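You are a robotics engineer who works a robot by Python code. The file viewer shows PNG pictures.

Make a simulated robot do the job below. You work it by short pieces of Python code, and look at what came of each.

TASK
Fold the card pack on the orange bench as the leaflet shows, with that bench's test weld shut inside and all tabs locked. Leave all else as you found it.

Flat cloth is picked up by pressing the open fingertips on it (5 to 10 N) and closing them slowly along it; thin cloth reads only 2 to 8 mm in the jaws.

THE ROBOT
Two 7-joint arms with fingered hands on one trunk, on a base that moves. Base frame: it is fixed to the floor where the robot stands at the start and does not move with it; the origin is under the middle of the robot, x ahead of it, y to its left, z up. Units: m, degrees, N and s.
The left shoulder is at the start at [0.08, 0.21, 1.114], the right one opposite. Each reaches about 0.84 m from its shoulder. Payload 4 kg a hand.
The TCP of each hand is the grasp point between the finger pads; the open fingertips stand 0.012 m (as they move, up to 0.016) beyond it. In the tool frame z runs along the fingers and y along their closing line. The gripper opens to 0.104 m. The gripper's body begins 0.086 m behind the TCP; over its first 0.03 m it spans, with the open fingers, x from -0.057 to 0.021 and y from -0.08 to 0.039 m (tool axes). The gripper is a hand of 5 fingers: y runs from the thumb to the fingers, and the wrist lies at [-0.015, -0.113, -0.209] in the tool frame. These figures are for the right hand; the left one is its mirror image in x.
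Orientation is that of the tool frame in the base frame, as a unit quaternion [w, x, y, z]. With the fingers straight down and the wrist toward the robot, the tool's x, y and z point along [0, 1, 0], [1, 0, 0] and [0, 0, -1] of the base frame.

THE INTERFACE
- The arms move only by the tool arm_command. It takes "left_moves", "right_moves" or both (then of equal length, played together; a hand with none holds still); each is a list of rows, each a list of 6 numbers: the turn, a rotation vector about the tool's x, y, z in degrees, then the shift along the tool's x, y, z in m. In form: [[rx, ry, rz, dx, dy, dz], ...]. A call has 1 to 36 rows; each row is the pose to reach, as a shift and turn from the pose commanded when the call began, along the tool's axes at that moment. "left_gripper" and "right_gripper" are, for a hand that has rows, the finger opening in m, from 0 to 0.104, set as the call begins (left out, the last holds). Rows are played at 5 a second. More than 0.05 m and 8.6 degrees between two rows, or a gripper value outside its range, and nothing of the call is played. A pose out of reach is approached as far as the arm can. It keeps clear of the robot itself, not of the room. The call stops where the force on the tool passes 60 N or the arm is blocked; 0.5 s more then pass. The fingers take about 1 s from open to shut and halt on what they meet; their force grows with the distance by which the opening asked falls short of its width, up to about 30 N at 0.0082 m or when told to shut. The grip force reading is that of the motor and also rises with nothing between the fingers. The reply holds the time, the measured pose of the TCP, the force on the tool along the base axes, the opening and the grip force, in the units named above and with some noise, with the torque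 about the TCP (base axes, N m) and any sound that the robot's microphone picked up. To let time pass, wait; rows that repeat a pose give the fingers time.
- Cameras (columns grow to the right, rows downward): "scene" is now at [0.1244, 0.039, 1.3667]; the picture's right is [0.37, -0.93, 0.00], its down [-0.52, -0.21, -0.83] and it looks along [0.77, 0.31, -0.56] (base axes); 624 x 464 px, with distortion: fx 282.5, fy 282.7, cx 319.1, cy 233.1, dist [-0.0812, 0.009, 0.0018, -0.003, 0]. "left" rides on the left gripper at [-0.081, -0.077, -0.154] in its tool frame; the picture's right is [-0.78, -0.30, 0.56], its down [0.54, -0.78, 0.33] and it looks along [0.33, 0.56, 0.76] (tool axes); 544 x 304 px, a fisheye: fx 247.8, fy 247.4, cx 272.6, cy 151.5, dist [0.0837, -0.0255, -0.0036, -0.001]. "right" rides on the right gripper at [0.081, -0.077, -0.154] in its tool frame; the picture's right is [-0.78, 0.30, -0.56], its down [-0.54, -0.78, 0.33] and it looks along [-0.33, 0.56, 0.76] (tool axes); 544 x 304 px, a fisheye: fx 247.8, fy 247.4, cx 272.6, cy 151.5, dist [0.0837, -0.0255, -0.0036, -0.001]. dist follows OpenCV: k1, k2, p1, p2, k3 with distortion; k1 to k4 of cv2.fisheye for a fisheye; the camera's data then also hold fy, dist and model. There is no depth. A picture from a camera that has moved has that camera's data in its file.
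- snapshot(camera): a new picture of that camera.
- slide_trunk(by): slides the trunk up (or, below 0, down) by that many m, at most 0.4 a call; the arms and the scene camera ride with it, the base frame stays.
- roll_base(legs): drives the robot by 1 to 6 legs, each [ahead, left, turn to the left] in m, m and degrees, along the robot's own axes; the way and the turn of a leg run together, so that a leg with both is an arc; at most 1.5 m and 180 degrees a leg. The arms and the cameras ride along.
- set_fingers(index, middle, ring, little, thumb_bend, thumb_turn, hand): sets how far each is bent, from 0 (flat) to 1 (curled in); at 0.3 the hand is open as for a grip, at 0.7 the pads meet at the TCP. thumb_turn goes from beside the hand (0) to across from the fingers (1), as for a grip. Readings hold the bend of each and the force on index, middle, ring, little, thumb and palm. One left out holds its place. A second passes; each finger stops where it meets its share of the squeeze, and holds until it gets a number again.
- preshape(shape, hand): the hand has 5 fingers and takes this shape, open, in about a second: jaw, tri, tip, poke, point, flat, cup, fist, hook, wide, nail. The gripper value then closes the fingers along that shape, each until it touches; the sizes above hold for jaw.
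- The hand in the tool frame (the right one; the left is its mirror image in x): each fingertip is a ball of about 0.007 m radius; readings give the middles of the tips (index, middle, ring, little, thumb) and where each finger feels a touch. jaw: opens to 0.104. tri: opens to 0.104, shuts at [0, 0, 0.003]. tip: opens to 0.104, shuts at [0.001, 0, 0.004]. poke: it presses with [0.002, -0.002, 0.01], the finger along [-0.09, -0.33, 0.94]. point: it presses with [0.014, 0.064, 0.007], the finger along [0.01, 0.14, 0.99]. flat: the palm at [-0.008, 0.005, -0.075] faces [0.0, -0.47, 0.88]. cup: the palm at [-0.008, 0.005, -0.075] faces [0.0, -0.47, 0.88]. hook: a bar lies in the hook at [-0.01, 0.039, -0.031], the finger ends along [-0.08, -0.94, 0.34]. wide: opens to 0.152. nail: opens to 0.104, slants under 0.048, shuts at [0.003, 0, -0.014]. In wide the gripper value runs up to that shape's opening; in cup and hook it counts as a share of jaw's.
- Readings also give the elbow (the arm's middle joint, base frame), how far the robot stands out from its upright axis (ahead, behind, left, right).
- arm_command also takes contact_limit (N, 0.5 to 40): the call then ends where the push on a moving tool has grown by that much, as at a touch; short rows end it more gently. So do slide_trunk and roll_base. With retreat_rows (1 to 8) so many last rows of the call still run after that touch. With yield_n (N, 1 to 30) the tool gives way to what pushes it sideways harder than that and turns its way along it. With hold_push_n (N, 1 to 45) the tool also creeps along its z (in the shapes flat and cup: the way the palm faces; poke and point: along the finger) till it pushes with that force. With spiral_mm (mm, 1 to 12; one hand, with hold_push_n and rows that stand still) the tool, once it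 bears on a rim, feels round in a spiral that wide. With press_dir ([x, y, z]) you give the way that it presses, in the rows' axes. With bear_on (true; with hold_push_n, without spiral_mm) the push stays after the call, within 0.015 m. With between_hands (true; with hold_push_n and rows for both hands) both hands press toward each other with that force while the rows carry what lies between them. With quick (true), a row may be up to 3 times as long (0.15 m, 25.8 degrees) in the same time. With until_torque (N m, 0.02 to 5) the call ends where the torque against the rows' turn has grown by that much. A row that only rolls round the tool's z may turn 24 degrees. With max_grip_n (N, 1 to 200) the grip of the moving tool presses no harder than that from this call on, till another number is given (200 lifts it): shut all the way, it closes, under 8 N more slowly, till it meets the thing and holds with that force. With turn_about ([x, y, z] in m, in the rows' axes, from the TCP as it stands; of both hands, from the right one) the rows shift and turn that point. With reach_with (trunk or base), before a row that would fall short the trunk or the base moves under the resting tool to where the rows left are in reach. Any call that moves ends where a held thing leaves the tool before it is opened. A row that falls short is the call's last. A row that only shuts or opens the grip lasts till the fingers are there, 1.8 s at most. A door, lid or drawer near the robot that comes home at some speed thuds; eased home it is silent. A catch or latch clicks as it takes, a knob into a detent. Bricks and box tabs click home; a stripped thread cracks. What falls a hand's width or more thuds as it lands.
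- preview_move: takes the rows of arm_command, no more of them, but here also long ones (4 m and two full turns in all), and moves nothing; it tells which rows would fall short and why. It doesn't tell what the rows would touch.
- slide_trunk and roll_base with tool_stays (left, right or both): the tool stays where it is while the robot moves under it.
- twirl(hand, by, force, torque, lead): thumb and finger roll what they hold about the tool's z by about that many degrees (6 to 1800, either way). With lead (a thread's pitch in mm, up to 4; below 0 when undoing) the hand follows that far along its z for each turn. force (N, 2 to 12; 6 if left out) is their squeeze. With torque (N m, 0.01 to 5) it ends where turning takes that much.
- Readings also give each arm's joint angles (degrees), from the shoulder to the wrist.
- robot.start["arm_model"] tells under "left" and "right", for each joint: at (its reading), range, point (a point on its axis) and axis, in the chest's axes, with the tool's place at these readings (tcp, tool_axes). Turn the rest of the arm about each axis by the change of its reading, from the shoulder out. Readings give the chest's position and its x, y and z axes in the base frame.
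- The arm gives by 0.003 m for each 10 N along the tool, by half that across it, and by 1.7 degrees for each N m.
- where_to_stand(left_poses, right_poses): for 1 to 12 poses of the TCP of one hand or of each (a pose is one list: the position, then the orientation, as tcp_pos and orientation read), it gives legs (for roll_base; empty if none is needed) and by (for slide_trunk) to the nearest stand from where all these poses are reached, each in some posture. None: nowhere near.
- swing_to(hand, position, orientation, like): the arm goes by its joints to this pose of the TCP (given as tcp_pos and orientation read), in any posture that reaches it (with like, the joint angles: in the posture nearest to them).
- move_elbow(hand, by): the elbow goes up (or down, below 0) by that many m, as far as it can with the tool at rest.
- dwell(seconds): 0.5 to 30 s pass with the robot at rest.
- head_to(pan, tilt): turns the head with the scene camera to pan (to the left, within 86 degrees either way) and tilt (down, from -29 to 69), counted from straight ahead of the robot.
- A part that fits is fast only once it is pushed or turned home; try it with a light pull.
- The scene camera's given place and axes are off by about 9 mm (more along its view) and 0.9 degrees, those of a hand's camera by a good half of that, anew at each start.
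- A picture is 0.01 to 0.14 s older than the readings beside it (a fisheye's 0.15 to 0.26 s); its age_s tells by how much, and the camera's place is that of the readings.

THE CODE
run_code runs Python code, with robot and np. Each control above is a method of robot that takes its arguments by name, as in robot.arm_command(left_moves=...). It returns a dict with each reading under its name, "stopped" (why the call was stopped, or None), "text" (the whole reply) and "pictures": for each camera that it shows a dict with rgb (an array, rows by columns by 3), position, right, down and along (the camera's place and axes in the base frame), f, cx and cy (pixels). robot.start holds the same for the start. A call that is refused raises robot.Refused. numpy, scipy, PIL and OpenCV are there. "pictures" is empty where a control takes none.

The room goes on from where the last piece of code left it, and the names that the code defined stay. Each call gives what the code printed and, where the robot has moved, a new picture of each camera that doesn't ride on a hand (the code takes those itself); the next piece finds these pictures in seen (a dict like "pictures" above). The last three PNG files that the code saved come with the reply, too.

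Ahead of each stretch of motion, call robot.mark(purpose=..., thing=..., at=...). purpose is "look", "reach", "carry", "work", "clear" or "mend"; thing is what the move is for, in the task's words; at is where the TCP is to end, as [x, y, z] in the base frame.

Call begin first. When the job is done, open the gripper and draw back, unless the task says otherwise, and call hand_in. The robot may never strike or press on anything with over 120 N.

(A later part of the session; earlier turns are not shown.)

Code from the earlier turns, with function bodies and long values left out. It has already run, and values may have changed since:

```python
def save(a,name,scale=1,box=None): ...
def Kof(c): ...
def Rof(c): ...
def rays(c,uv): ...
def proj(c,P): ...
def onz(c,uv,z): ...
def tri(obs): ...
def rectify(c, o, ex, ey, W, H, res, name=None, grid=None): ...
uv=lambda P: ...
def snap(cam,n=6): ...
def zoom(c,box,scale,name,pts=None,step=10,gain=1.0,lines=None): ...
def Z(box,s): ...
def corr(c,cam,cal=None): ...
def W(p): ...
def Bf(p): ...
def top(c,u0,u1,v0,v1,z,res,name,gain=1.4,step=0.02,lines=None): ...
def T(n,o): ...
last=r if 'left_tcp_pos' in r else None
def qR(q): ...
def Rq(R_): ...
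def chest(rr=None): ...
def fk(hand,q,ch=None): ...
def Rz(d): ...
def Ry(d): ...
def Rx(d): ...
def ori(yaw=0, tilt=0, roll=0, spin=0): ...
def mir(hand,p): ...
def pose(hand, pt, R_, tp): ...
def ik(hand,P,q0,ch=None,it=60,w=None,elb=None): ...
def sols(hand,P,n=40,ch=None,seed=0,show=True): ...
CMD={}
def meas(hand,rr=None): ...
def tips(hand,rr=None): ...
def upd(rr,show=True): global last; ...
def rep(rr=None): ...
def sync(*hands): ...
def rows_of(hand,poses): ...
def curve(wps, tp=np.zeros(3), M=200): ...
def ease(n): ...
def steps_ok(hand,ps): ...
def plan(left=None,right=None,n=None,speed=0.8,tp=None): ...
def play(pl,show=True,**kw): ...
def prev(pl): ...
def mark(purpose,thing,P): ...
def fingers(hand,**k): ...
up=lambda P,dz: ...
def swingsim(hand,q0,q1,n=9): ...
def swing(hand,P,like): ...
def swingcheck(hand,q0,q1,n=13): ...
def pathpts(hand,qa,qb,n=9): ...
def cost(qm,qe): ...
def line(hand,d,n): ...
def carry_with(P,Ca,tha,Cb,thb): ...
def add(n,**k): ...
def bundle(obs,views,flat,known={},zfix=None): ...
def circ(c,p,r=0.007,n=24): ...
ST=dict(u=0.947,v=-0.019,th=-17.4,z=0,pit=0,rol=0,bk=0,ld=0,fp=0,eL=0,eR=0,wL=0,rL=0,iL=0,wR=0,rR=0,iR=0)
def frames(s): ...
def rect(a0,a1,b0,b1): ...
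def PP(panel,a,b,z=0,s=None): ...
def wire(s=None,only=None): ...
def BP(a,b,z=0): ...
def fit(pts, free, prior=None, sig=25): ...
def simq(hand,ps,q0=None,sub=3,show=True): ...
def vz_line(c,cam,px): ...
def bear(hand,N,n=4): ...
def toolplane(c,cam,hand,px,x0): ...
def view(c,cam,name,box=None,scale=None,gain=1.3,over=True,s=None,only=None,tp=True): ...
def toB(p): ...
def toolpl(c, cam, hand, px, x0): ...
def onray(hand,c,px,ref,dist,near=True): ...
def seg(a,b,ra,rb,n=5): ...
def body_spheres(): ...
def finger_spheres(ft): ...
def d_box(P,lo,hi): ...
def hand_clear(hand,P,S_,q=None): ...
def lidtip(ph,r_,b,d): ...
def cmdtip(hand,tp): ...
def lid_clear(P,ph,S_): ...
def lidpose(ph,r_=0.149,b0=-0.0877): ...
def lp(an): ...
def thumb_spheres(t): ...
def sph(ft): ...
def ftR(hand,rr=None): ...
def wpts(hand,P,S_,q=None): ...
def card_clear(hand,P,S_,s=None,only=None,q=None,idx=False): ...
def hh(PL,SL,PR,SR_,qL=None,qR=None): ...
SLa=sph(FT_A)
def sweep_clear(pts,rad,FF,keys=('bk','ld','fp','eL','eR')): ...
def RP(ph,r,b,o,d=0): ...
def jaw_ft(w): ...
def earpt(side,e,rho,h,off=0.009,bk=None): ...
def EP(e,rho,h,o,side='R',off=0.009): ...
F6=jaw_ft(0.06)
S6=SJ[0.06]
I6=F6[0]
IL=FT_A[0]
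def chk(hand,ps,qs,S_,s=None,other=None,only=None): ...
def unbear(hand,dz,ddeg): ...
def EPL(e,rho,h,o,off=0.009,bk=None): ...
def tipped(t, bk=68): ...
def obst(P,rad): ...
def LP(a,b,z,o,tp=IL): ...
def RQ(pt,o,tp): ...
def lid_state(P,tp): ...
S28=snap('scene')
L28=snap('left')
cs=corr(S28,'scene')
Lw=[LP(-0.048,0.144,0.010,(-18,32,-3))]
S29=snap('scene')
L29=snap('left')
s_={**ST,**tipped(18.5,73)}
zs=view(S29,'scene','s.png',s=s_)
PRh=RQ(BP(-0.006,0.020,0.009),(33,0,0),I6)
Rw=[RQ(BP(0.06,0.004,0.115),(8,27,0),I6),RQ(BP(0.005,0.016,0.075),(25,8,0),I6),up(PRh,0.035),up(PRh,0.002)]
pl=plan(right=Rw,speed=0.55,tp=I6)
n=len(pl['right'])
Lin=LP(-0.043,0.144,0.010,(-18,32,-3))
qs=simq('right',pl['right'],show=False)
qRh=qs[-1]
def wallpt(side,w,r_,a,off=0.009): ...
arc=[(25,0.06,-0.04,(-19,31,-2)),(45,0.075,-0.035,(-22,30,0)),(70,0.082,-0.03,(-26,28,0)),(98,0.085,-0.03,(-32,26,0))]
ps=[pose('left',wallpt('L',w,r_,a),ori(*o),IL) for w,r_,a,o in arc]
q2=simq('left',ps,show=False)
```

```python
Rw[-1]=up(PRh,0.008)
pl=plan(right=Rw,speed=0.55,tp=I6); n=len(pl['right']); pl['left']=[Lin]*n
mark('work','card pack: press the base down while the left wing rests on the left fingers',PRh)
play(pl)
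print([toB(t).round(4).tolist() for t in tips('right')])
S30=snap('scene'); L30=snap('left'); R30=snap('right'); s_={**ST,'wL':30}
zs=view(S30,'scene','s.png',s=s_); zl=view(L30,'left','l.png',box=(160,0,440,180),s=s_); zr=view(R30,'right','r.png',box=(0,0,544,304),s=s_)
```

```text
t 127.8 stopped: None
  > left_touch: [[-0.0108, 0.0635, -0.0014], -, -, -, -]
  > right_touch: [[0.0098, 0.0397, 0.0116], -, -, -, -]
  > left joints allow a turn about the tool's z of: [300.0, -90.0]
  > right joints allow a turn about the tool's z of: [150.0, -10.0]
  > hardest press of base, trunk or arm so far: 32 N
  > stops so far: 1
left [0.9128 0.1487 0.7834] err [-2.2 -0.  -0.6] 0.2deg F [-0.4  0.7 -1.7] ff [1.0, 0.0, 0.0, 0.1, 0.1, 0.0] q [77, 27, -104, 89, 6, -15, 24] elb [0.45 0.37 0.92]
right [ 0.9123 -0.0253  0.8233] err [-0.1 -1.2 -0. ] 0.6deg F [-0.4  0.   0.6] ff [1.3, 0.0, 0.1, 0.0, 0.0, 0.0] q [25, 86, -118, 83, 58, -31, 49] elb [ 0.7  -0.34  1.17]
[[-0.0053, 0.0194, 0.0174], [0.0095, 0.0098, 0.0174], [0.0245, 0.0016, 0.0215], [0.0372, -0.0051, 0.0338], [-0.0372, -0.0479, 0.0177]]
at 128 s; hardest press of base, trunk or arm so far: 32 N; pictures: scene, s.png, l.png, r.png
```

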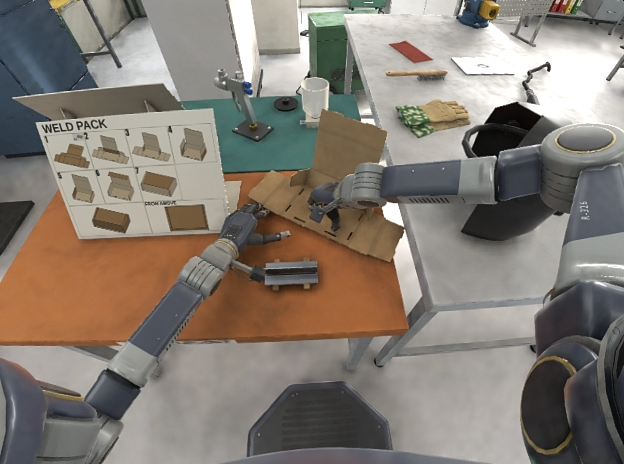

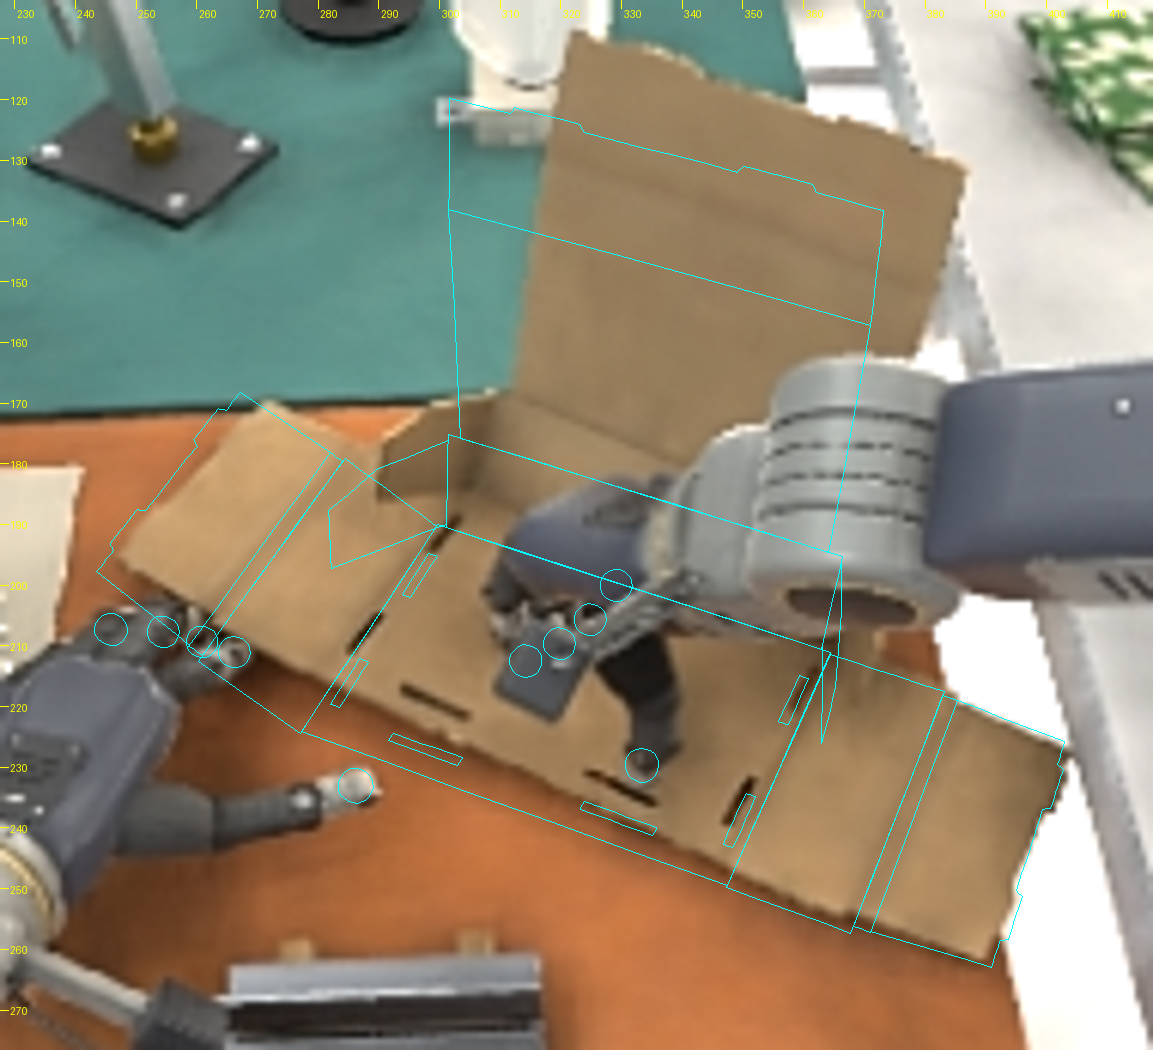

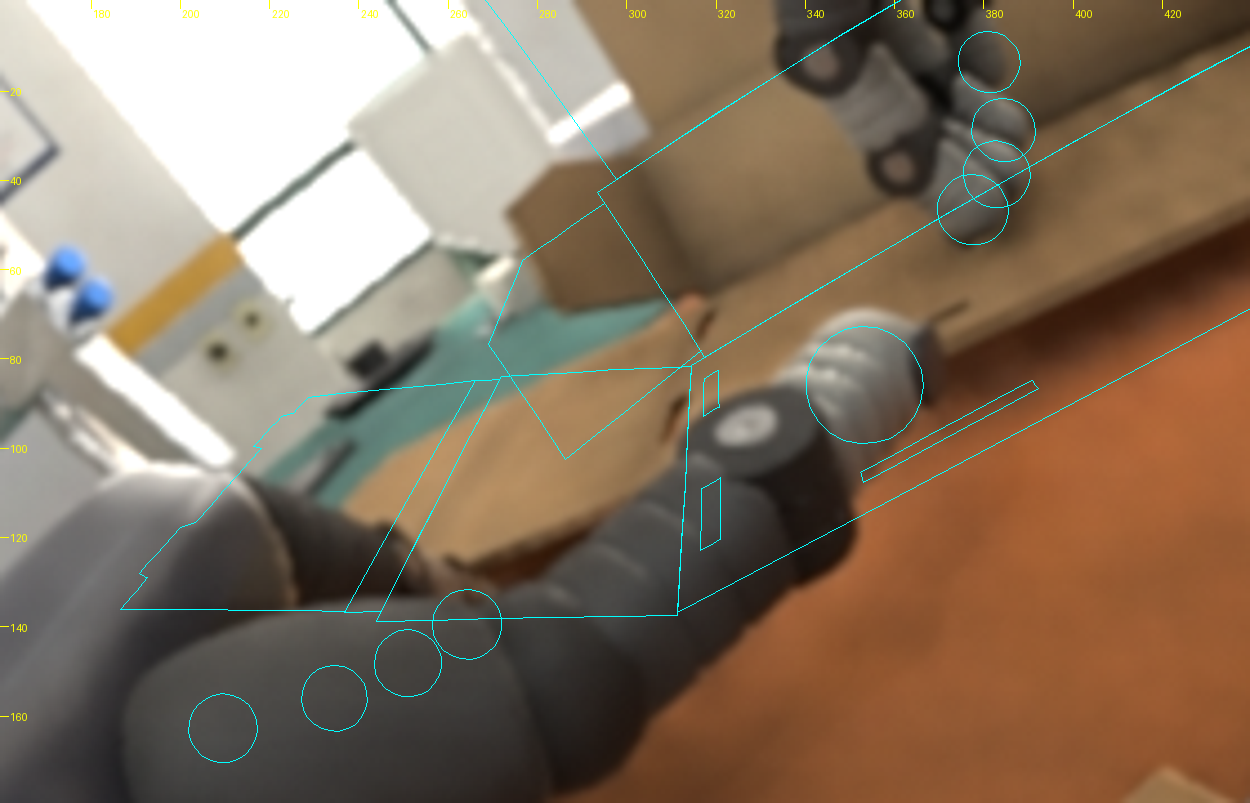

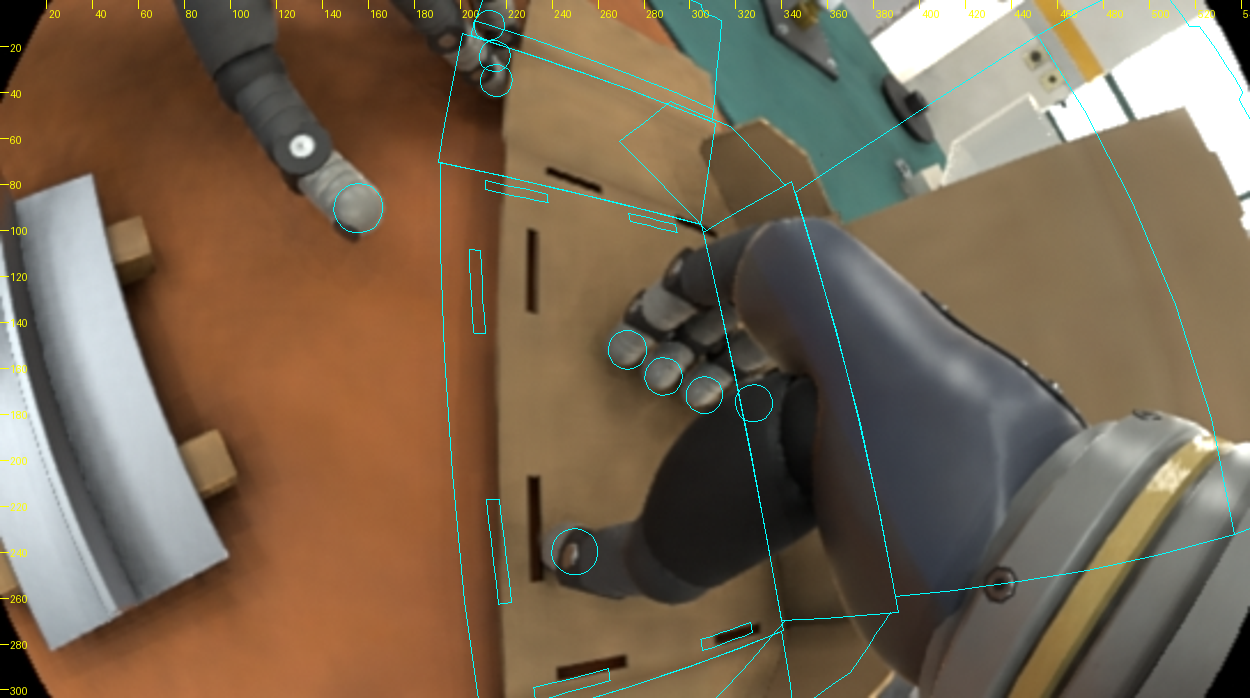

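```python
ST.update(wL=8,pit=2,rol=2,z=0.006,bk=74)
pts=[(S30,'scene',zs(*px),pn,a,b) for px,pn,a,b in(((116,556),'iL',-0.0645,0.0495),((263,403),'iL',0.064,0.0495),((366,632),'base',-0.035,0.092),((444,533),'base',0.035,0.092),((435,702),'base',-0.0545,0.045),((621,788),'base',-0.0545,-0.045),((741,801),'base',-0.035,-0.092),((990,966),'iR',-0.0645,-0.0495),((1067,742),'iR',0.064,-0.0495),((572,31),'fp',0.05,0.0877),((968,168),'fp',0.05,-0.0877))]
pts+=[(R30,'right',zr(*px),pn,a,b) for px,pn,a,b in(((574,180),'base',-0.035,0.092),((532,270),'base',-0.0545,0.045),((535,528),'base',-0.0545,-0.045),((592,668),'base',-0.035,-0.092),((1185,108),'fp',0.05,0.0877))]
pts+=[(L30,'left',zl(*px),pn,a,b) for px,pn,a,b in(((703,325),'base',0.035,0.092),)]
fit(pts,['u','v','th','z','pit','rol','wL','wR','bk'])
zs=view(S30,'scene','s.png'); zl=view(L30,'left','l.png',box=(200,40,360,160)); zr=view(R30,'right','r.png',box=(130,0,330,110))
print([toB(t).round(4).tolist() for t in tips('left')]); print('edge',[toB(PP('wL',-0.0685,r_)).round(4).tolist() for r_ in(0,0.03,0.05,0.08,0.11)])
print('far right corner',PP('iR',0.064,-0.0495))
```

```text
{'u': 0.9489, 'v': -0.0247, 'th': -30.9, 'z': 0.0054, 'pit': 3.8, 'rol': 2.8, 'wL': 4.0, 'wR': 5.0, 'bk': 70.0} res [-1.4  0.5  1.  -0.3 -0.5 -0.4 -0.3  0.5 -0.6 -0.2 -0.8 -0.2 -0.7  0.1 -2.3 -0.7  0.9  0.2  0.2 -1.3  2.5 -0.2  0.7 -0.1  0.2  0.2 -0.1  1.   0.4
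  0.8  0.5 -0.6 -0.1  3.2]
[[-0.0703, 0.1372, 0.0091], [-0.0714, 0.154, 0.0081], [-0.0765, 0.171, 0.011], [-0.0939, 0.1835, 0.0237], [-0.1194, 0.0404, 0.032]]
edge [[-0.068, 0.0984, 0.0148], [-0.0678, 0.1282, 0.0184], [-0.0676, 0.148, 0.0208], [-0.0674, 0.1778, 0.0243], [-0.0672, 0.2076, 0.0279]]
far right corner [ 0.8966 -0.2362  0.8029]
at 128 s; hardest press of base, trunk or arm so far: 32 N; pictures: s.png, l.png, r.png
```

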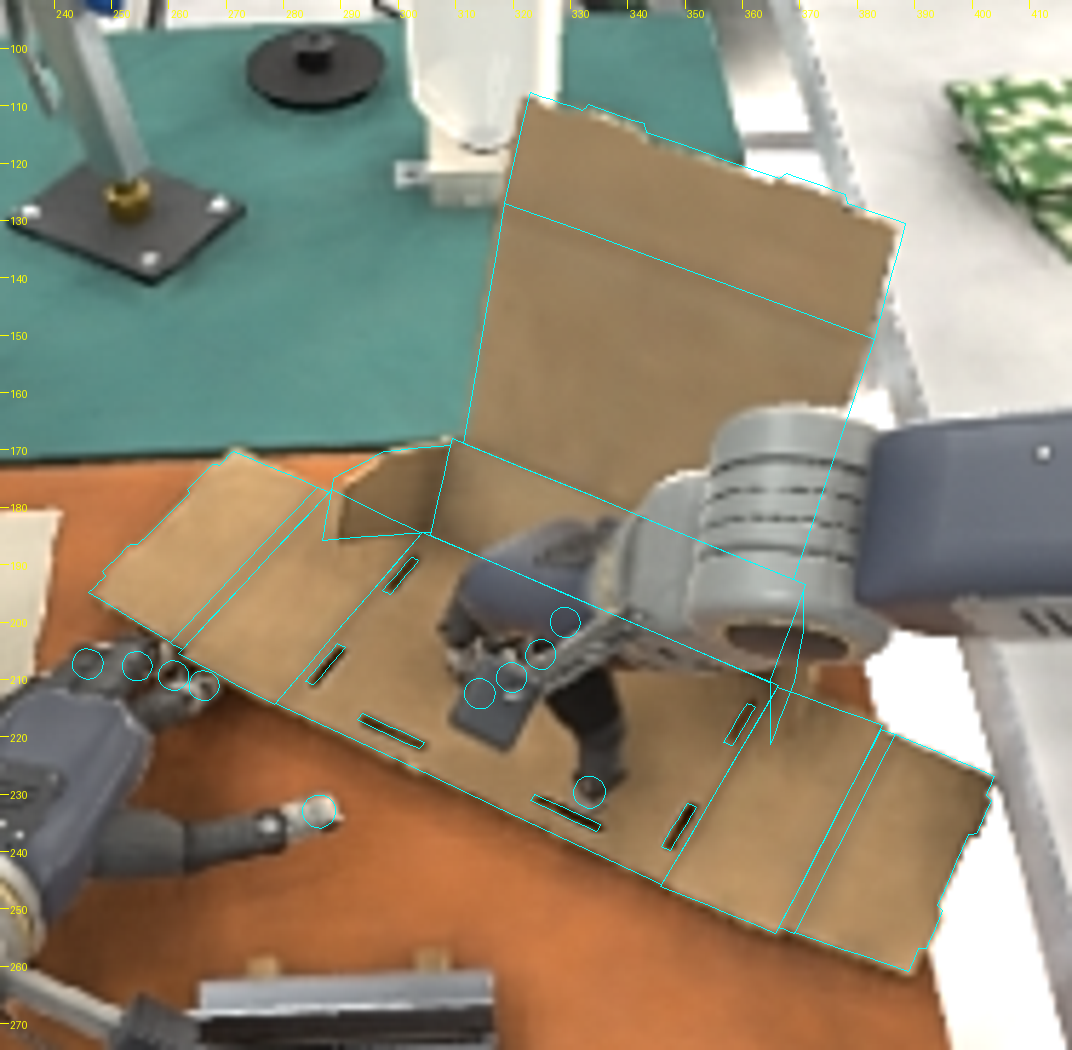

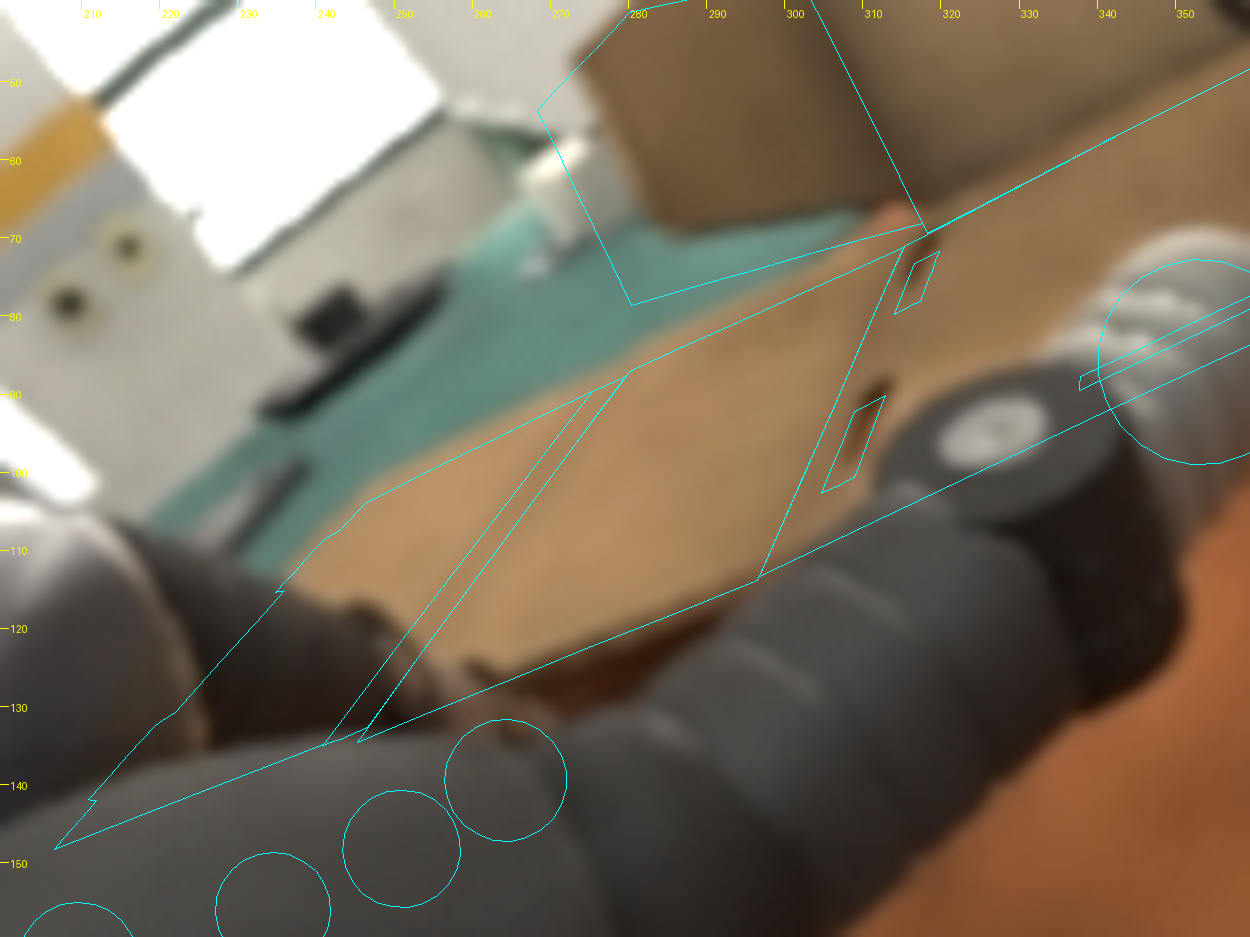

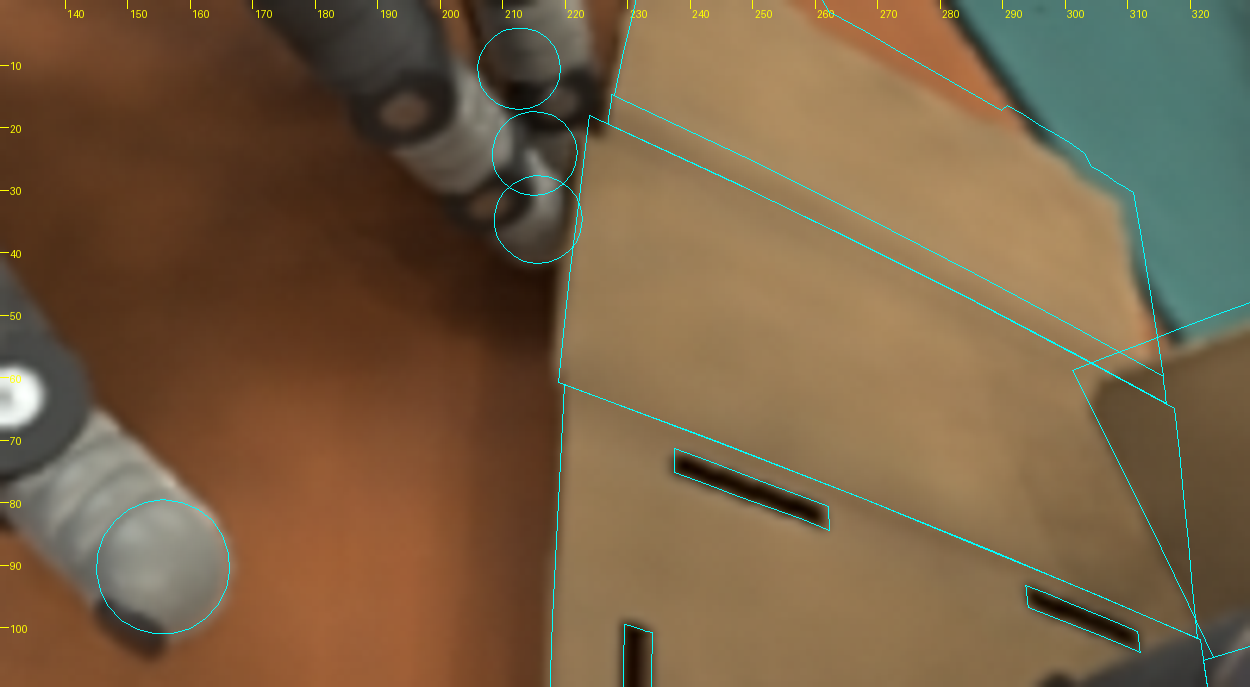

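```python
mark('work','left side wall of the card pack: get the fingers under it',CMD['left'])
rr=fingers('left',index=0.1,middle=0.12,ring=0.1,little=0.1); rep()
print([toB(t).round(4).tolist() for t in tips('left')])
S31=snap('scene'); L31=snap('left'); R31=snap('right'); s_={**ST,'wL':22}
zs=view(S31,'scene','s.png',s=s_); zl=view(L31,'left','l.png',box=(160,0,440,180),s=s_); zr=view(R31,'right','r.png',box=(100,0,400,304),s=s_)
```

```text
left bend [0.04, 0.12, 0.1, 0.09, 0.78, 0.23] tips [[-0.0085, 0.0906, -0.0187], [0.0115, 0.0906, -0.0062], [0.0307, 0.0859, -0.013], [0.0499, 0.0695, -0.0288], [-0.0901, 0.0081, -0.0498]]
t 129.1 stopped: None
  > left_mean force: [-0.54, 0.24, -1.53]
  > right_mean force: [0.78, -0.31, 2.49]
  > hardest press of base, trunk or arm so far: 32 N
  > stops so far: 1
left [0.9139 0.1483 0.7851] err [-1.1 -0.4  1.1] 0.3deg F [ 0.8  0.1 -0.7] ff [0.0, 0.0, 0.1, 0.1, 0.0, 0.0] q [77, 27, -104, 89, 6, -15, 24] elb [0.45 0.37 0.92]
right [ 0.9122 -0.0243  0.8218] err [-0.1 -0.1 -1.5] 0.6deg F [ 0.9 -1.   0.1] ff [0.0, 0.0, 0.0, 0.0, 0.0, 0.1] q [25, 86, -118, 83, 58, -31, 50] elb [ 0.71 -0.34  1.18]
[[-0.0525, 0.14, 0.047], [-0.0504, 0.1605, 0.0354], [-0.0621, 0.1776, 0.0378], [-0.0882, 0.1916, 0.0416], [-0.1183, 0.0404, 0.0334]]
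at 129 s; hardest press of base, trunk or arm so far: 32 N; pictures: scene, s.png, l.png, r.png
```

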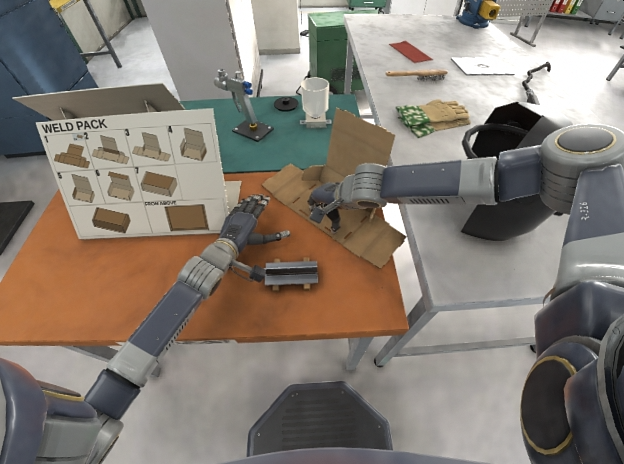

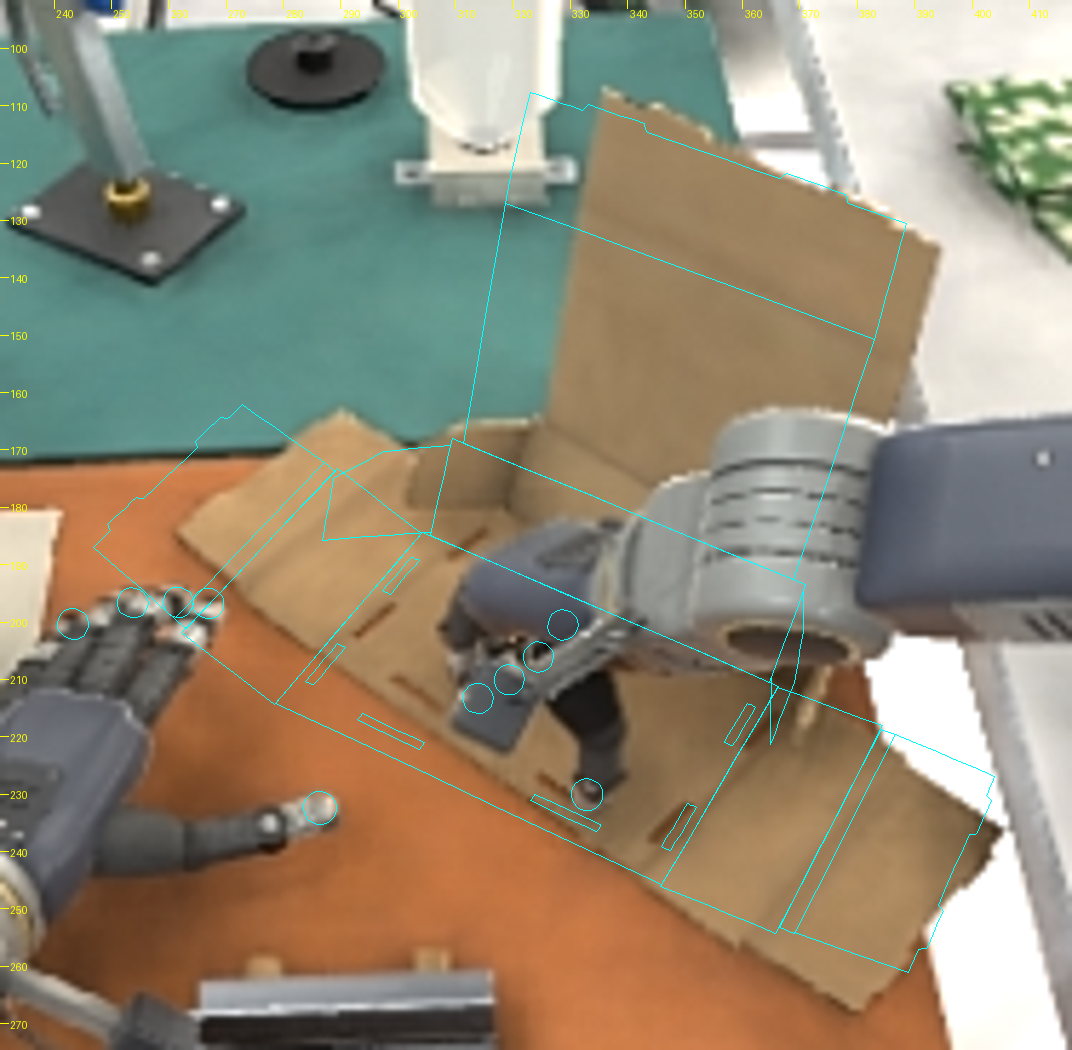

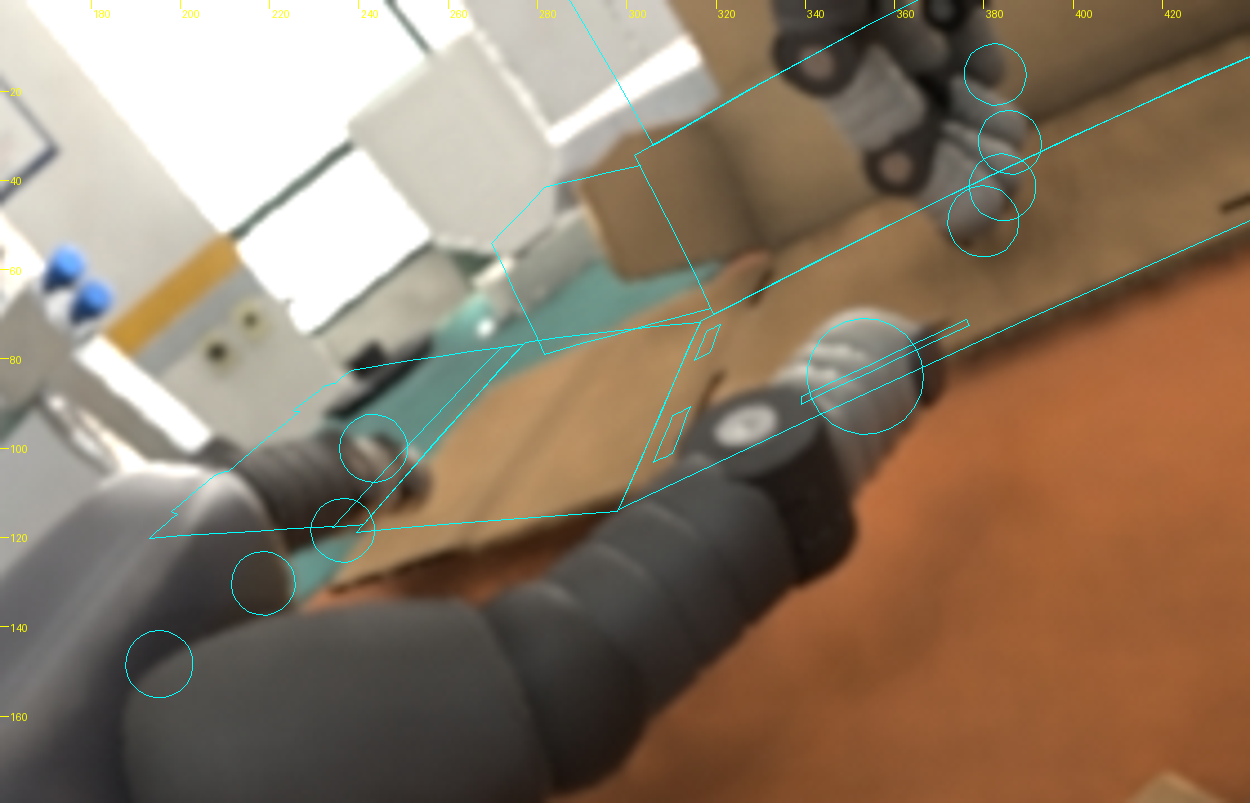

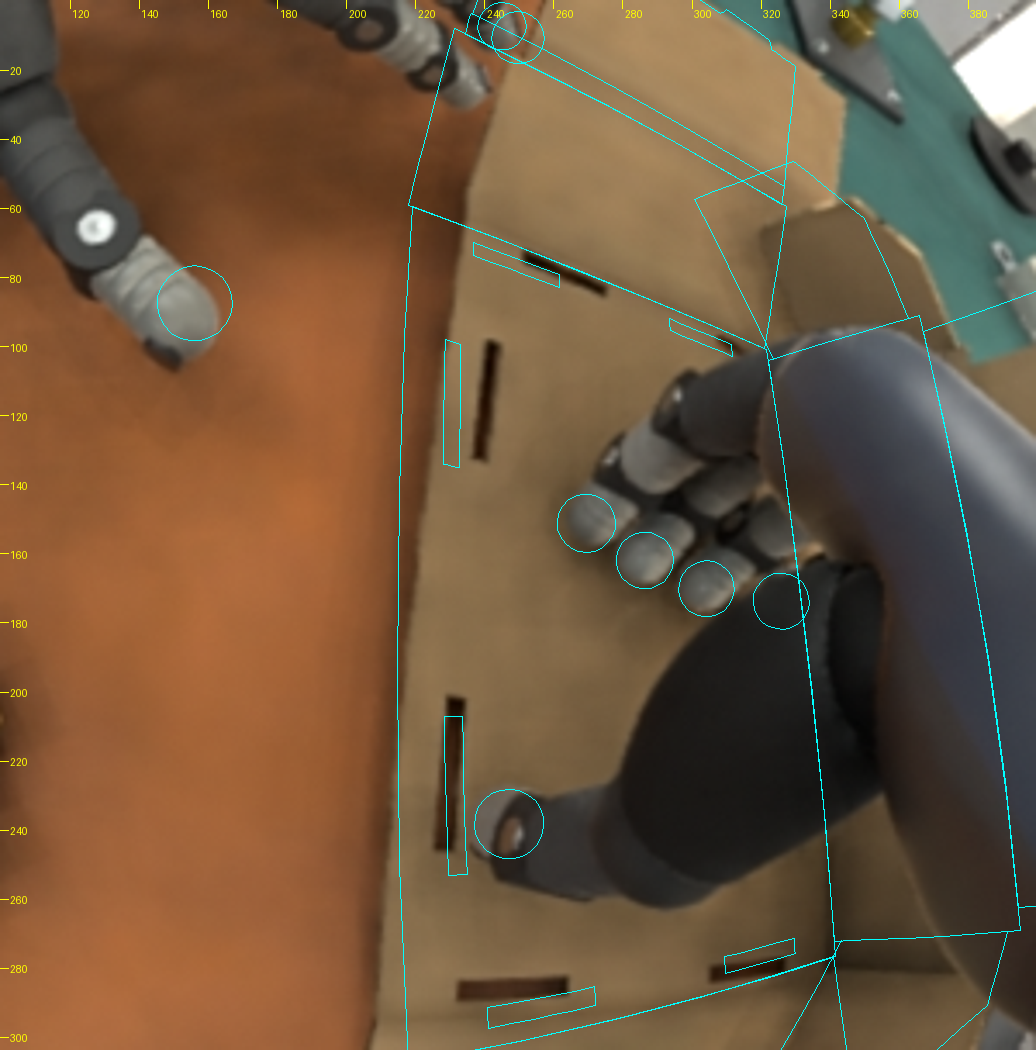

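```python
rr=upd(robot.dwell(seconds=0.5))
S31=snap('scene'); L31=snap('left'); R31=snap('right')
ST.update(z=0,pit=0,rol=0,wR=0,wL=8,th=-41,u=0.955,v=-0.04)
zs=view(S31,'scene','s.png',over=False); zl=view(L31,'left','l.png',box=(160,0,440,180),over=False); zr=view(R31,'right','r.png',box=(100,0,400,304),over=False)
print([toB(t).round(4).tolist() for t in tips('left')])
```

```text
t 129.6 stopped: None
  > left_mean force: [0.4, -0.04, 0.05]
  > right_mean force: [-0.26, 0.19, 0.22]
  > hardest press of base, trunk or arm so far: 32 N
  > stops so far: 1
left [0.9137 0.1485 0.7846] err [-1.3 -0.2  0.6] 0.3deg F [-0.1  0.6  0.5] ff [0.0, 0.0, 0.1, 0.0, 0.0, 0.1] q [77, 27, -104, 89, 6, -15, 24] elb [0.45 0.37 0.92]
right [ 0.9123 -0.0243  0.8222] err [ 0.  -0.2 -1.1] 0.5deg F [ 0.3  0.6 -0.4] ff [0.0, 0.0, 0.1, 0.0, 0.0, 0.1] q [25, 86, -118, 83, 58, -31, 49] elb [ 0.71 -0.34  1.17]
[[-0.0914, 0.1341, 0.0389], [-0.0934, 0.156, 0.0332], [-0.1072, 0.1715, 0.0373], [-0.1358, 0.1813, 0.0423], [-0.1385, 0.0266, 0.0329]]
at 130 s; hardest press of base, trunk or arm so far: 32 N; pictures: scene, s.png, l.png, r.png
```

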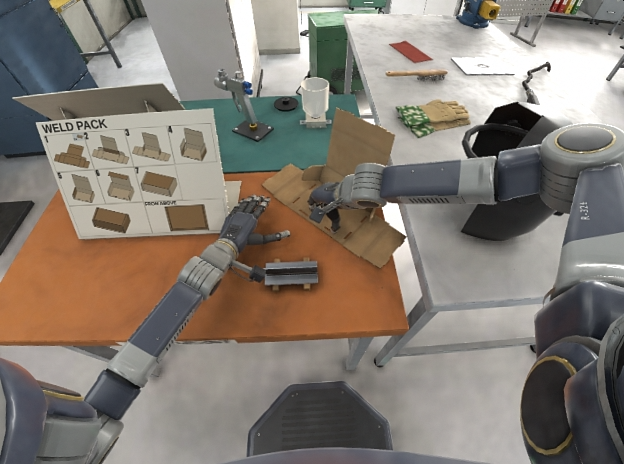

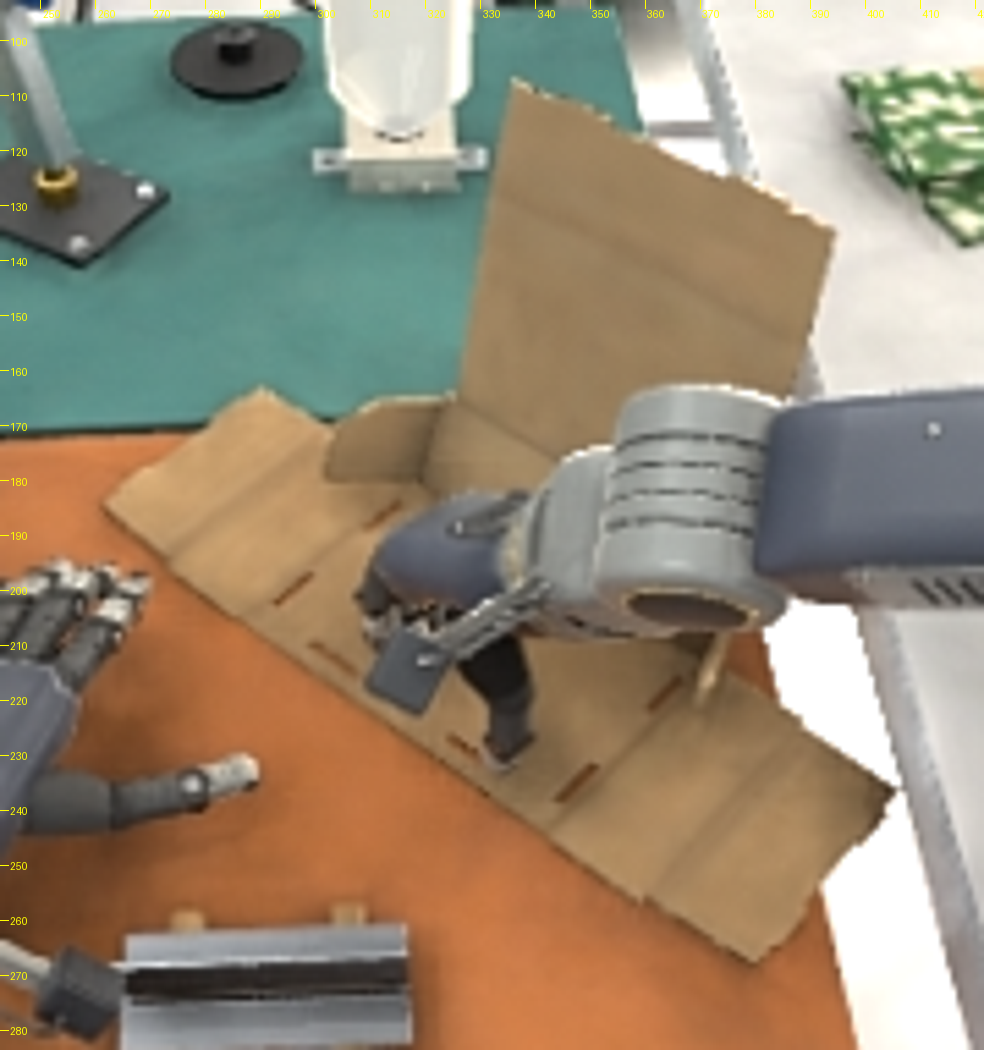

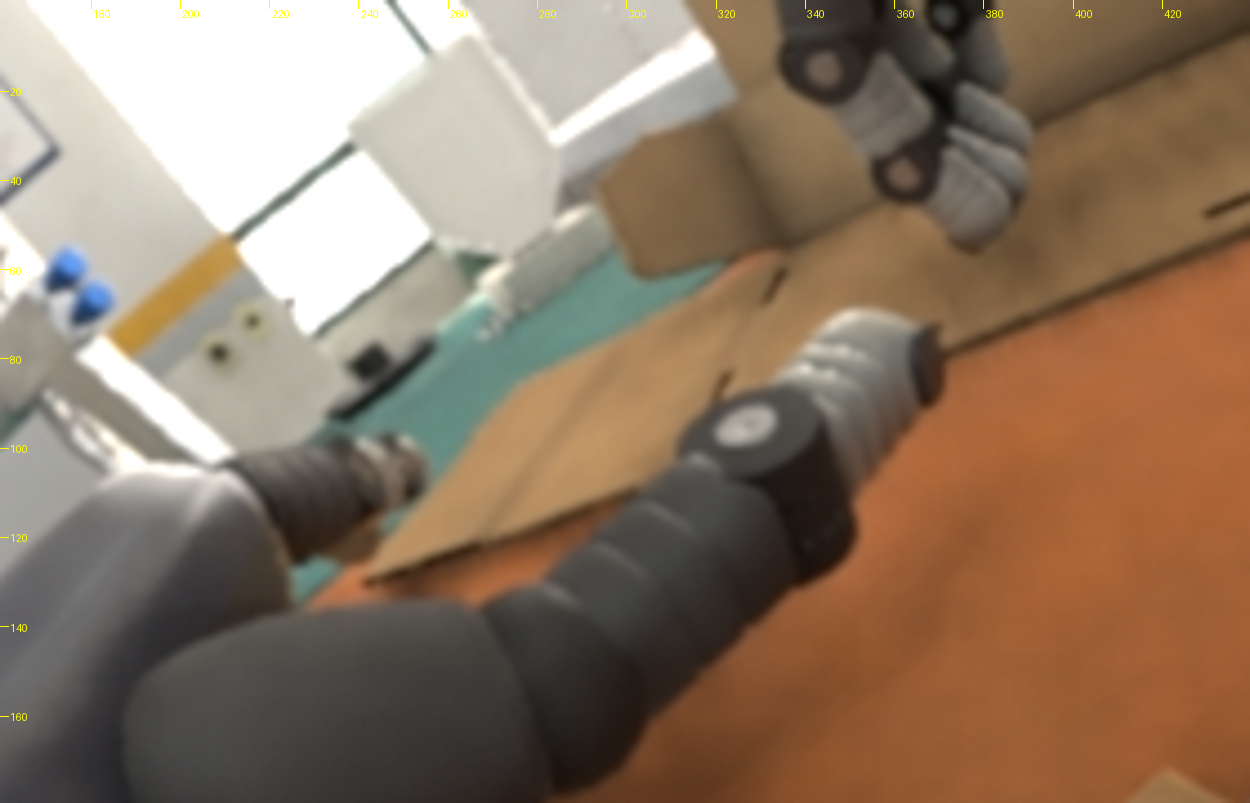

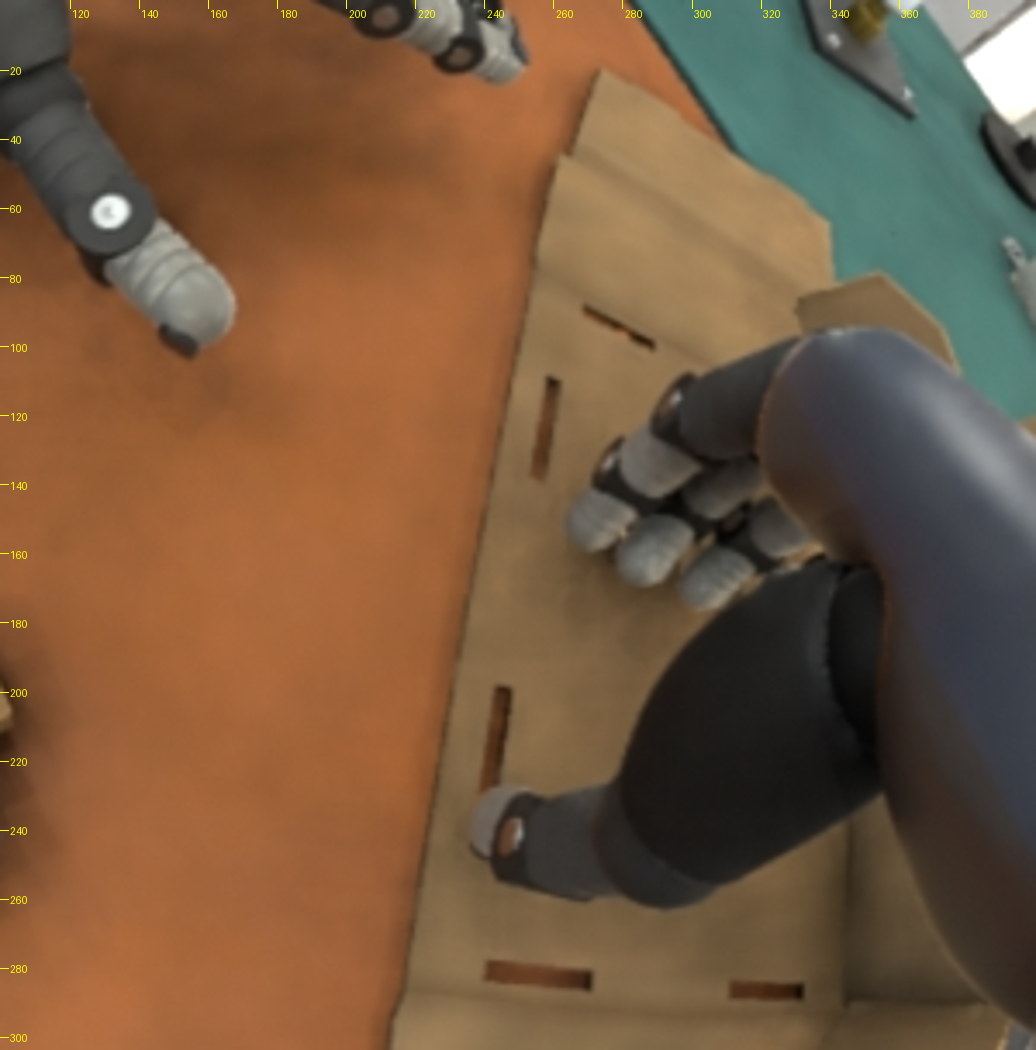

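```python
pts=[(S31,'scene',zs(*px),pn,a,b) for px,pn,a,b in(((103,506),'iL',-0.0645,0.0495),((262,387),'iL',0.064,0.0495),((293,588),'base',-0.035,0.092),((383,513),'base',0.035,0.092),((577,783),'base',-0.035,-0.092),((665,694),'base',0.035,-0.092),((756,964),'iR',-0.0645,-0.0495),((896,791),'iR',0.064,-0.0495),((513,79),'fp',0.05,0.0877),((836,233),'fp',0.05,-0.0877),((642,903),'wR',-0.0685,-0.0535))]
pts+=[(R31,'right',zr(*px),pn,a,b) for px,pn,a,b in(((619,327),'base',-0.035,0.092),((546,429),'base',-0.0545,0.045),((538,975),'base',-0.035,-0.092),((766,990),'base',0.035,-0.092),((602,70),'iL',-0.0645,0.0495),((560,155),'wL',-0.0685,0.0535),((830,220),'iL',0.064,0.0495),((797,300),'eL',0.002,0.063))]
pts+=[(L31,'left',zl(*px),pn,a,b) for px,pn,a,b in(((774,287),'base',0.035,0.092),((364,580),'iL',-0.0645,0.0495),((483,543),'wL',-0.0685,0.0535),((520,383),'iL',0.064,0.0495),((637,277),'eL',0.002,0.063))]
fit(pts,['u','v','th','wL','rL','bk','eL','ld'])
zs=view(S31,'scene','s.png'); zl=view(L31,'left','l.png',box=(200,20,400,160))
print('edge',[toB(PP(pn,-0.0645,r_)).round(4).tolist() for pn,r_ in(('wL',0.0535),('iL',0.025),('iL',0.0495))])
print('corners',[PP(*x).round(3).tolist() for x in(('iR',0.064,-0.0495),('iR',-0.064,-0.0495),('iL',0.064,0.0495),('iL',-0.064,0.0495))])
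print([toB(t).round(4).tolist() for t in tips('right')]);print([toB(t).round(4).tolist() for t in tips('left')], last['left_fingertips'])
```

```text
{'u': 0.9657, 'v': -0.0406, 'th': -44.4, 'wL': 1.7, 'rL': 1.6, 'bk': 65.3, 'eL': 68.0, 'ld': 15.4} res [-1.  -0.2  1.  -0.5  0.  -0.1  0.3  0.2 -0.3 -0.1 -0.2  0.  -2.1  1.2  0.6 -0.6 -1.2 -0.8  1.   0.  -1.3 -0.2  1.2  0.2  0.6 -0.8  1.   1.2  0.8
  1.4 -1.9 -2.1  0.4 -1.2  1.7  2.6  0.3  0.1  0.2  0.2 -2.4  2.3  0.7  0.7  0.6 -0.1  0.1  0.2]
edge [[-0.0645, 0.152, 0.0016], [-0.0645, 0.1839, 0.0034], [-0.0645, 0.2084, 0.0049]]
corners [[0.866, -0.234, 0.802], [0.774, -0.145, 0.802], [1.157, 0.064, 0.807], [1.066, 0.153, 0.807]]
[[-0.0473, 0.0121, 0.0163], [-0.0302, 0.0077, 0.0162], [-0.0134, 0.0045, 0.0202], [0.0007, 0.002, 0.0326], [-0.057, -0.0616, 0.0166]]
[[-0.1072, 0.1214, 0.0389], [-0.1105, 0.1431, 0.0332], [-0.1251, 0.1579, 0.0373], [-0.1543, 0.1659, 0.0423], [-0.1479, 0.0114, 0.0329]] [[-0.01, 0.0856, -0.0128], [0.0112, 0.0888, -0.0052], [0.0307, 0.0859, -0.013], [0.0506, 0.07, -0.03], [-0.0901, 0.0081, -0.0498]]
at 130 s; hardest press of base, trunk or arm so far: 32 N; pictures: s.png, l.png
```

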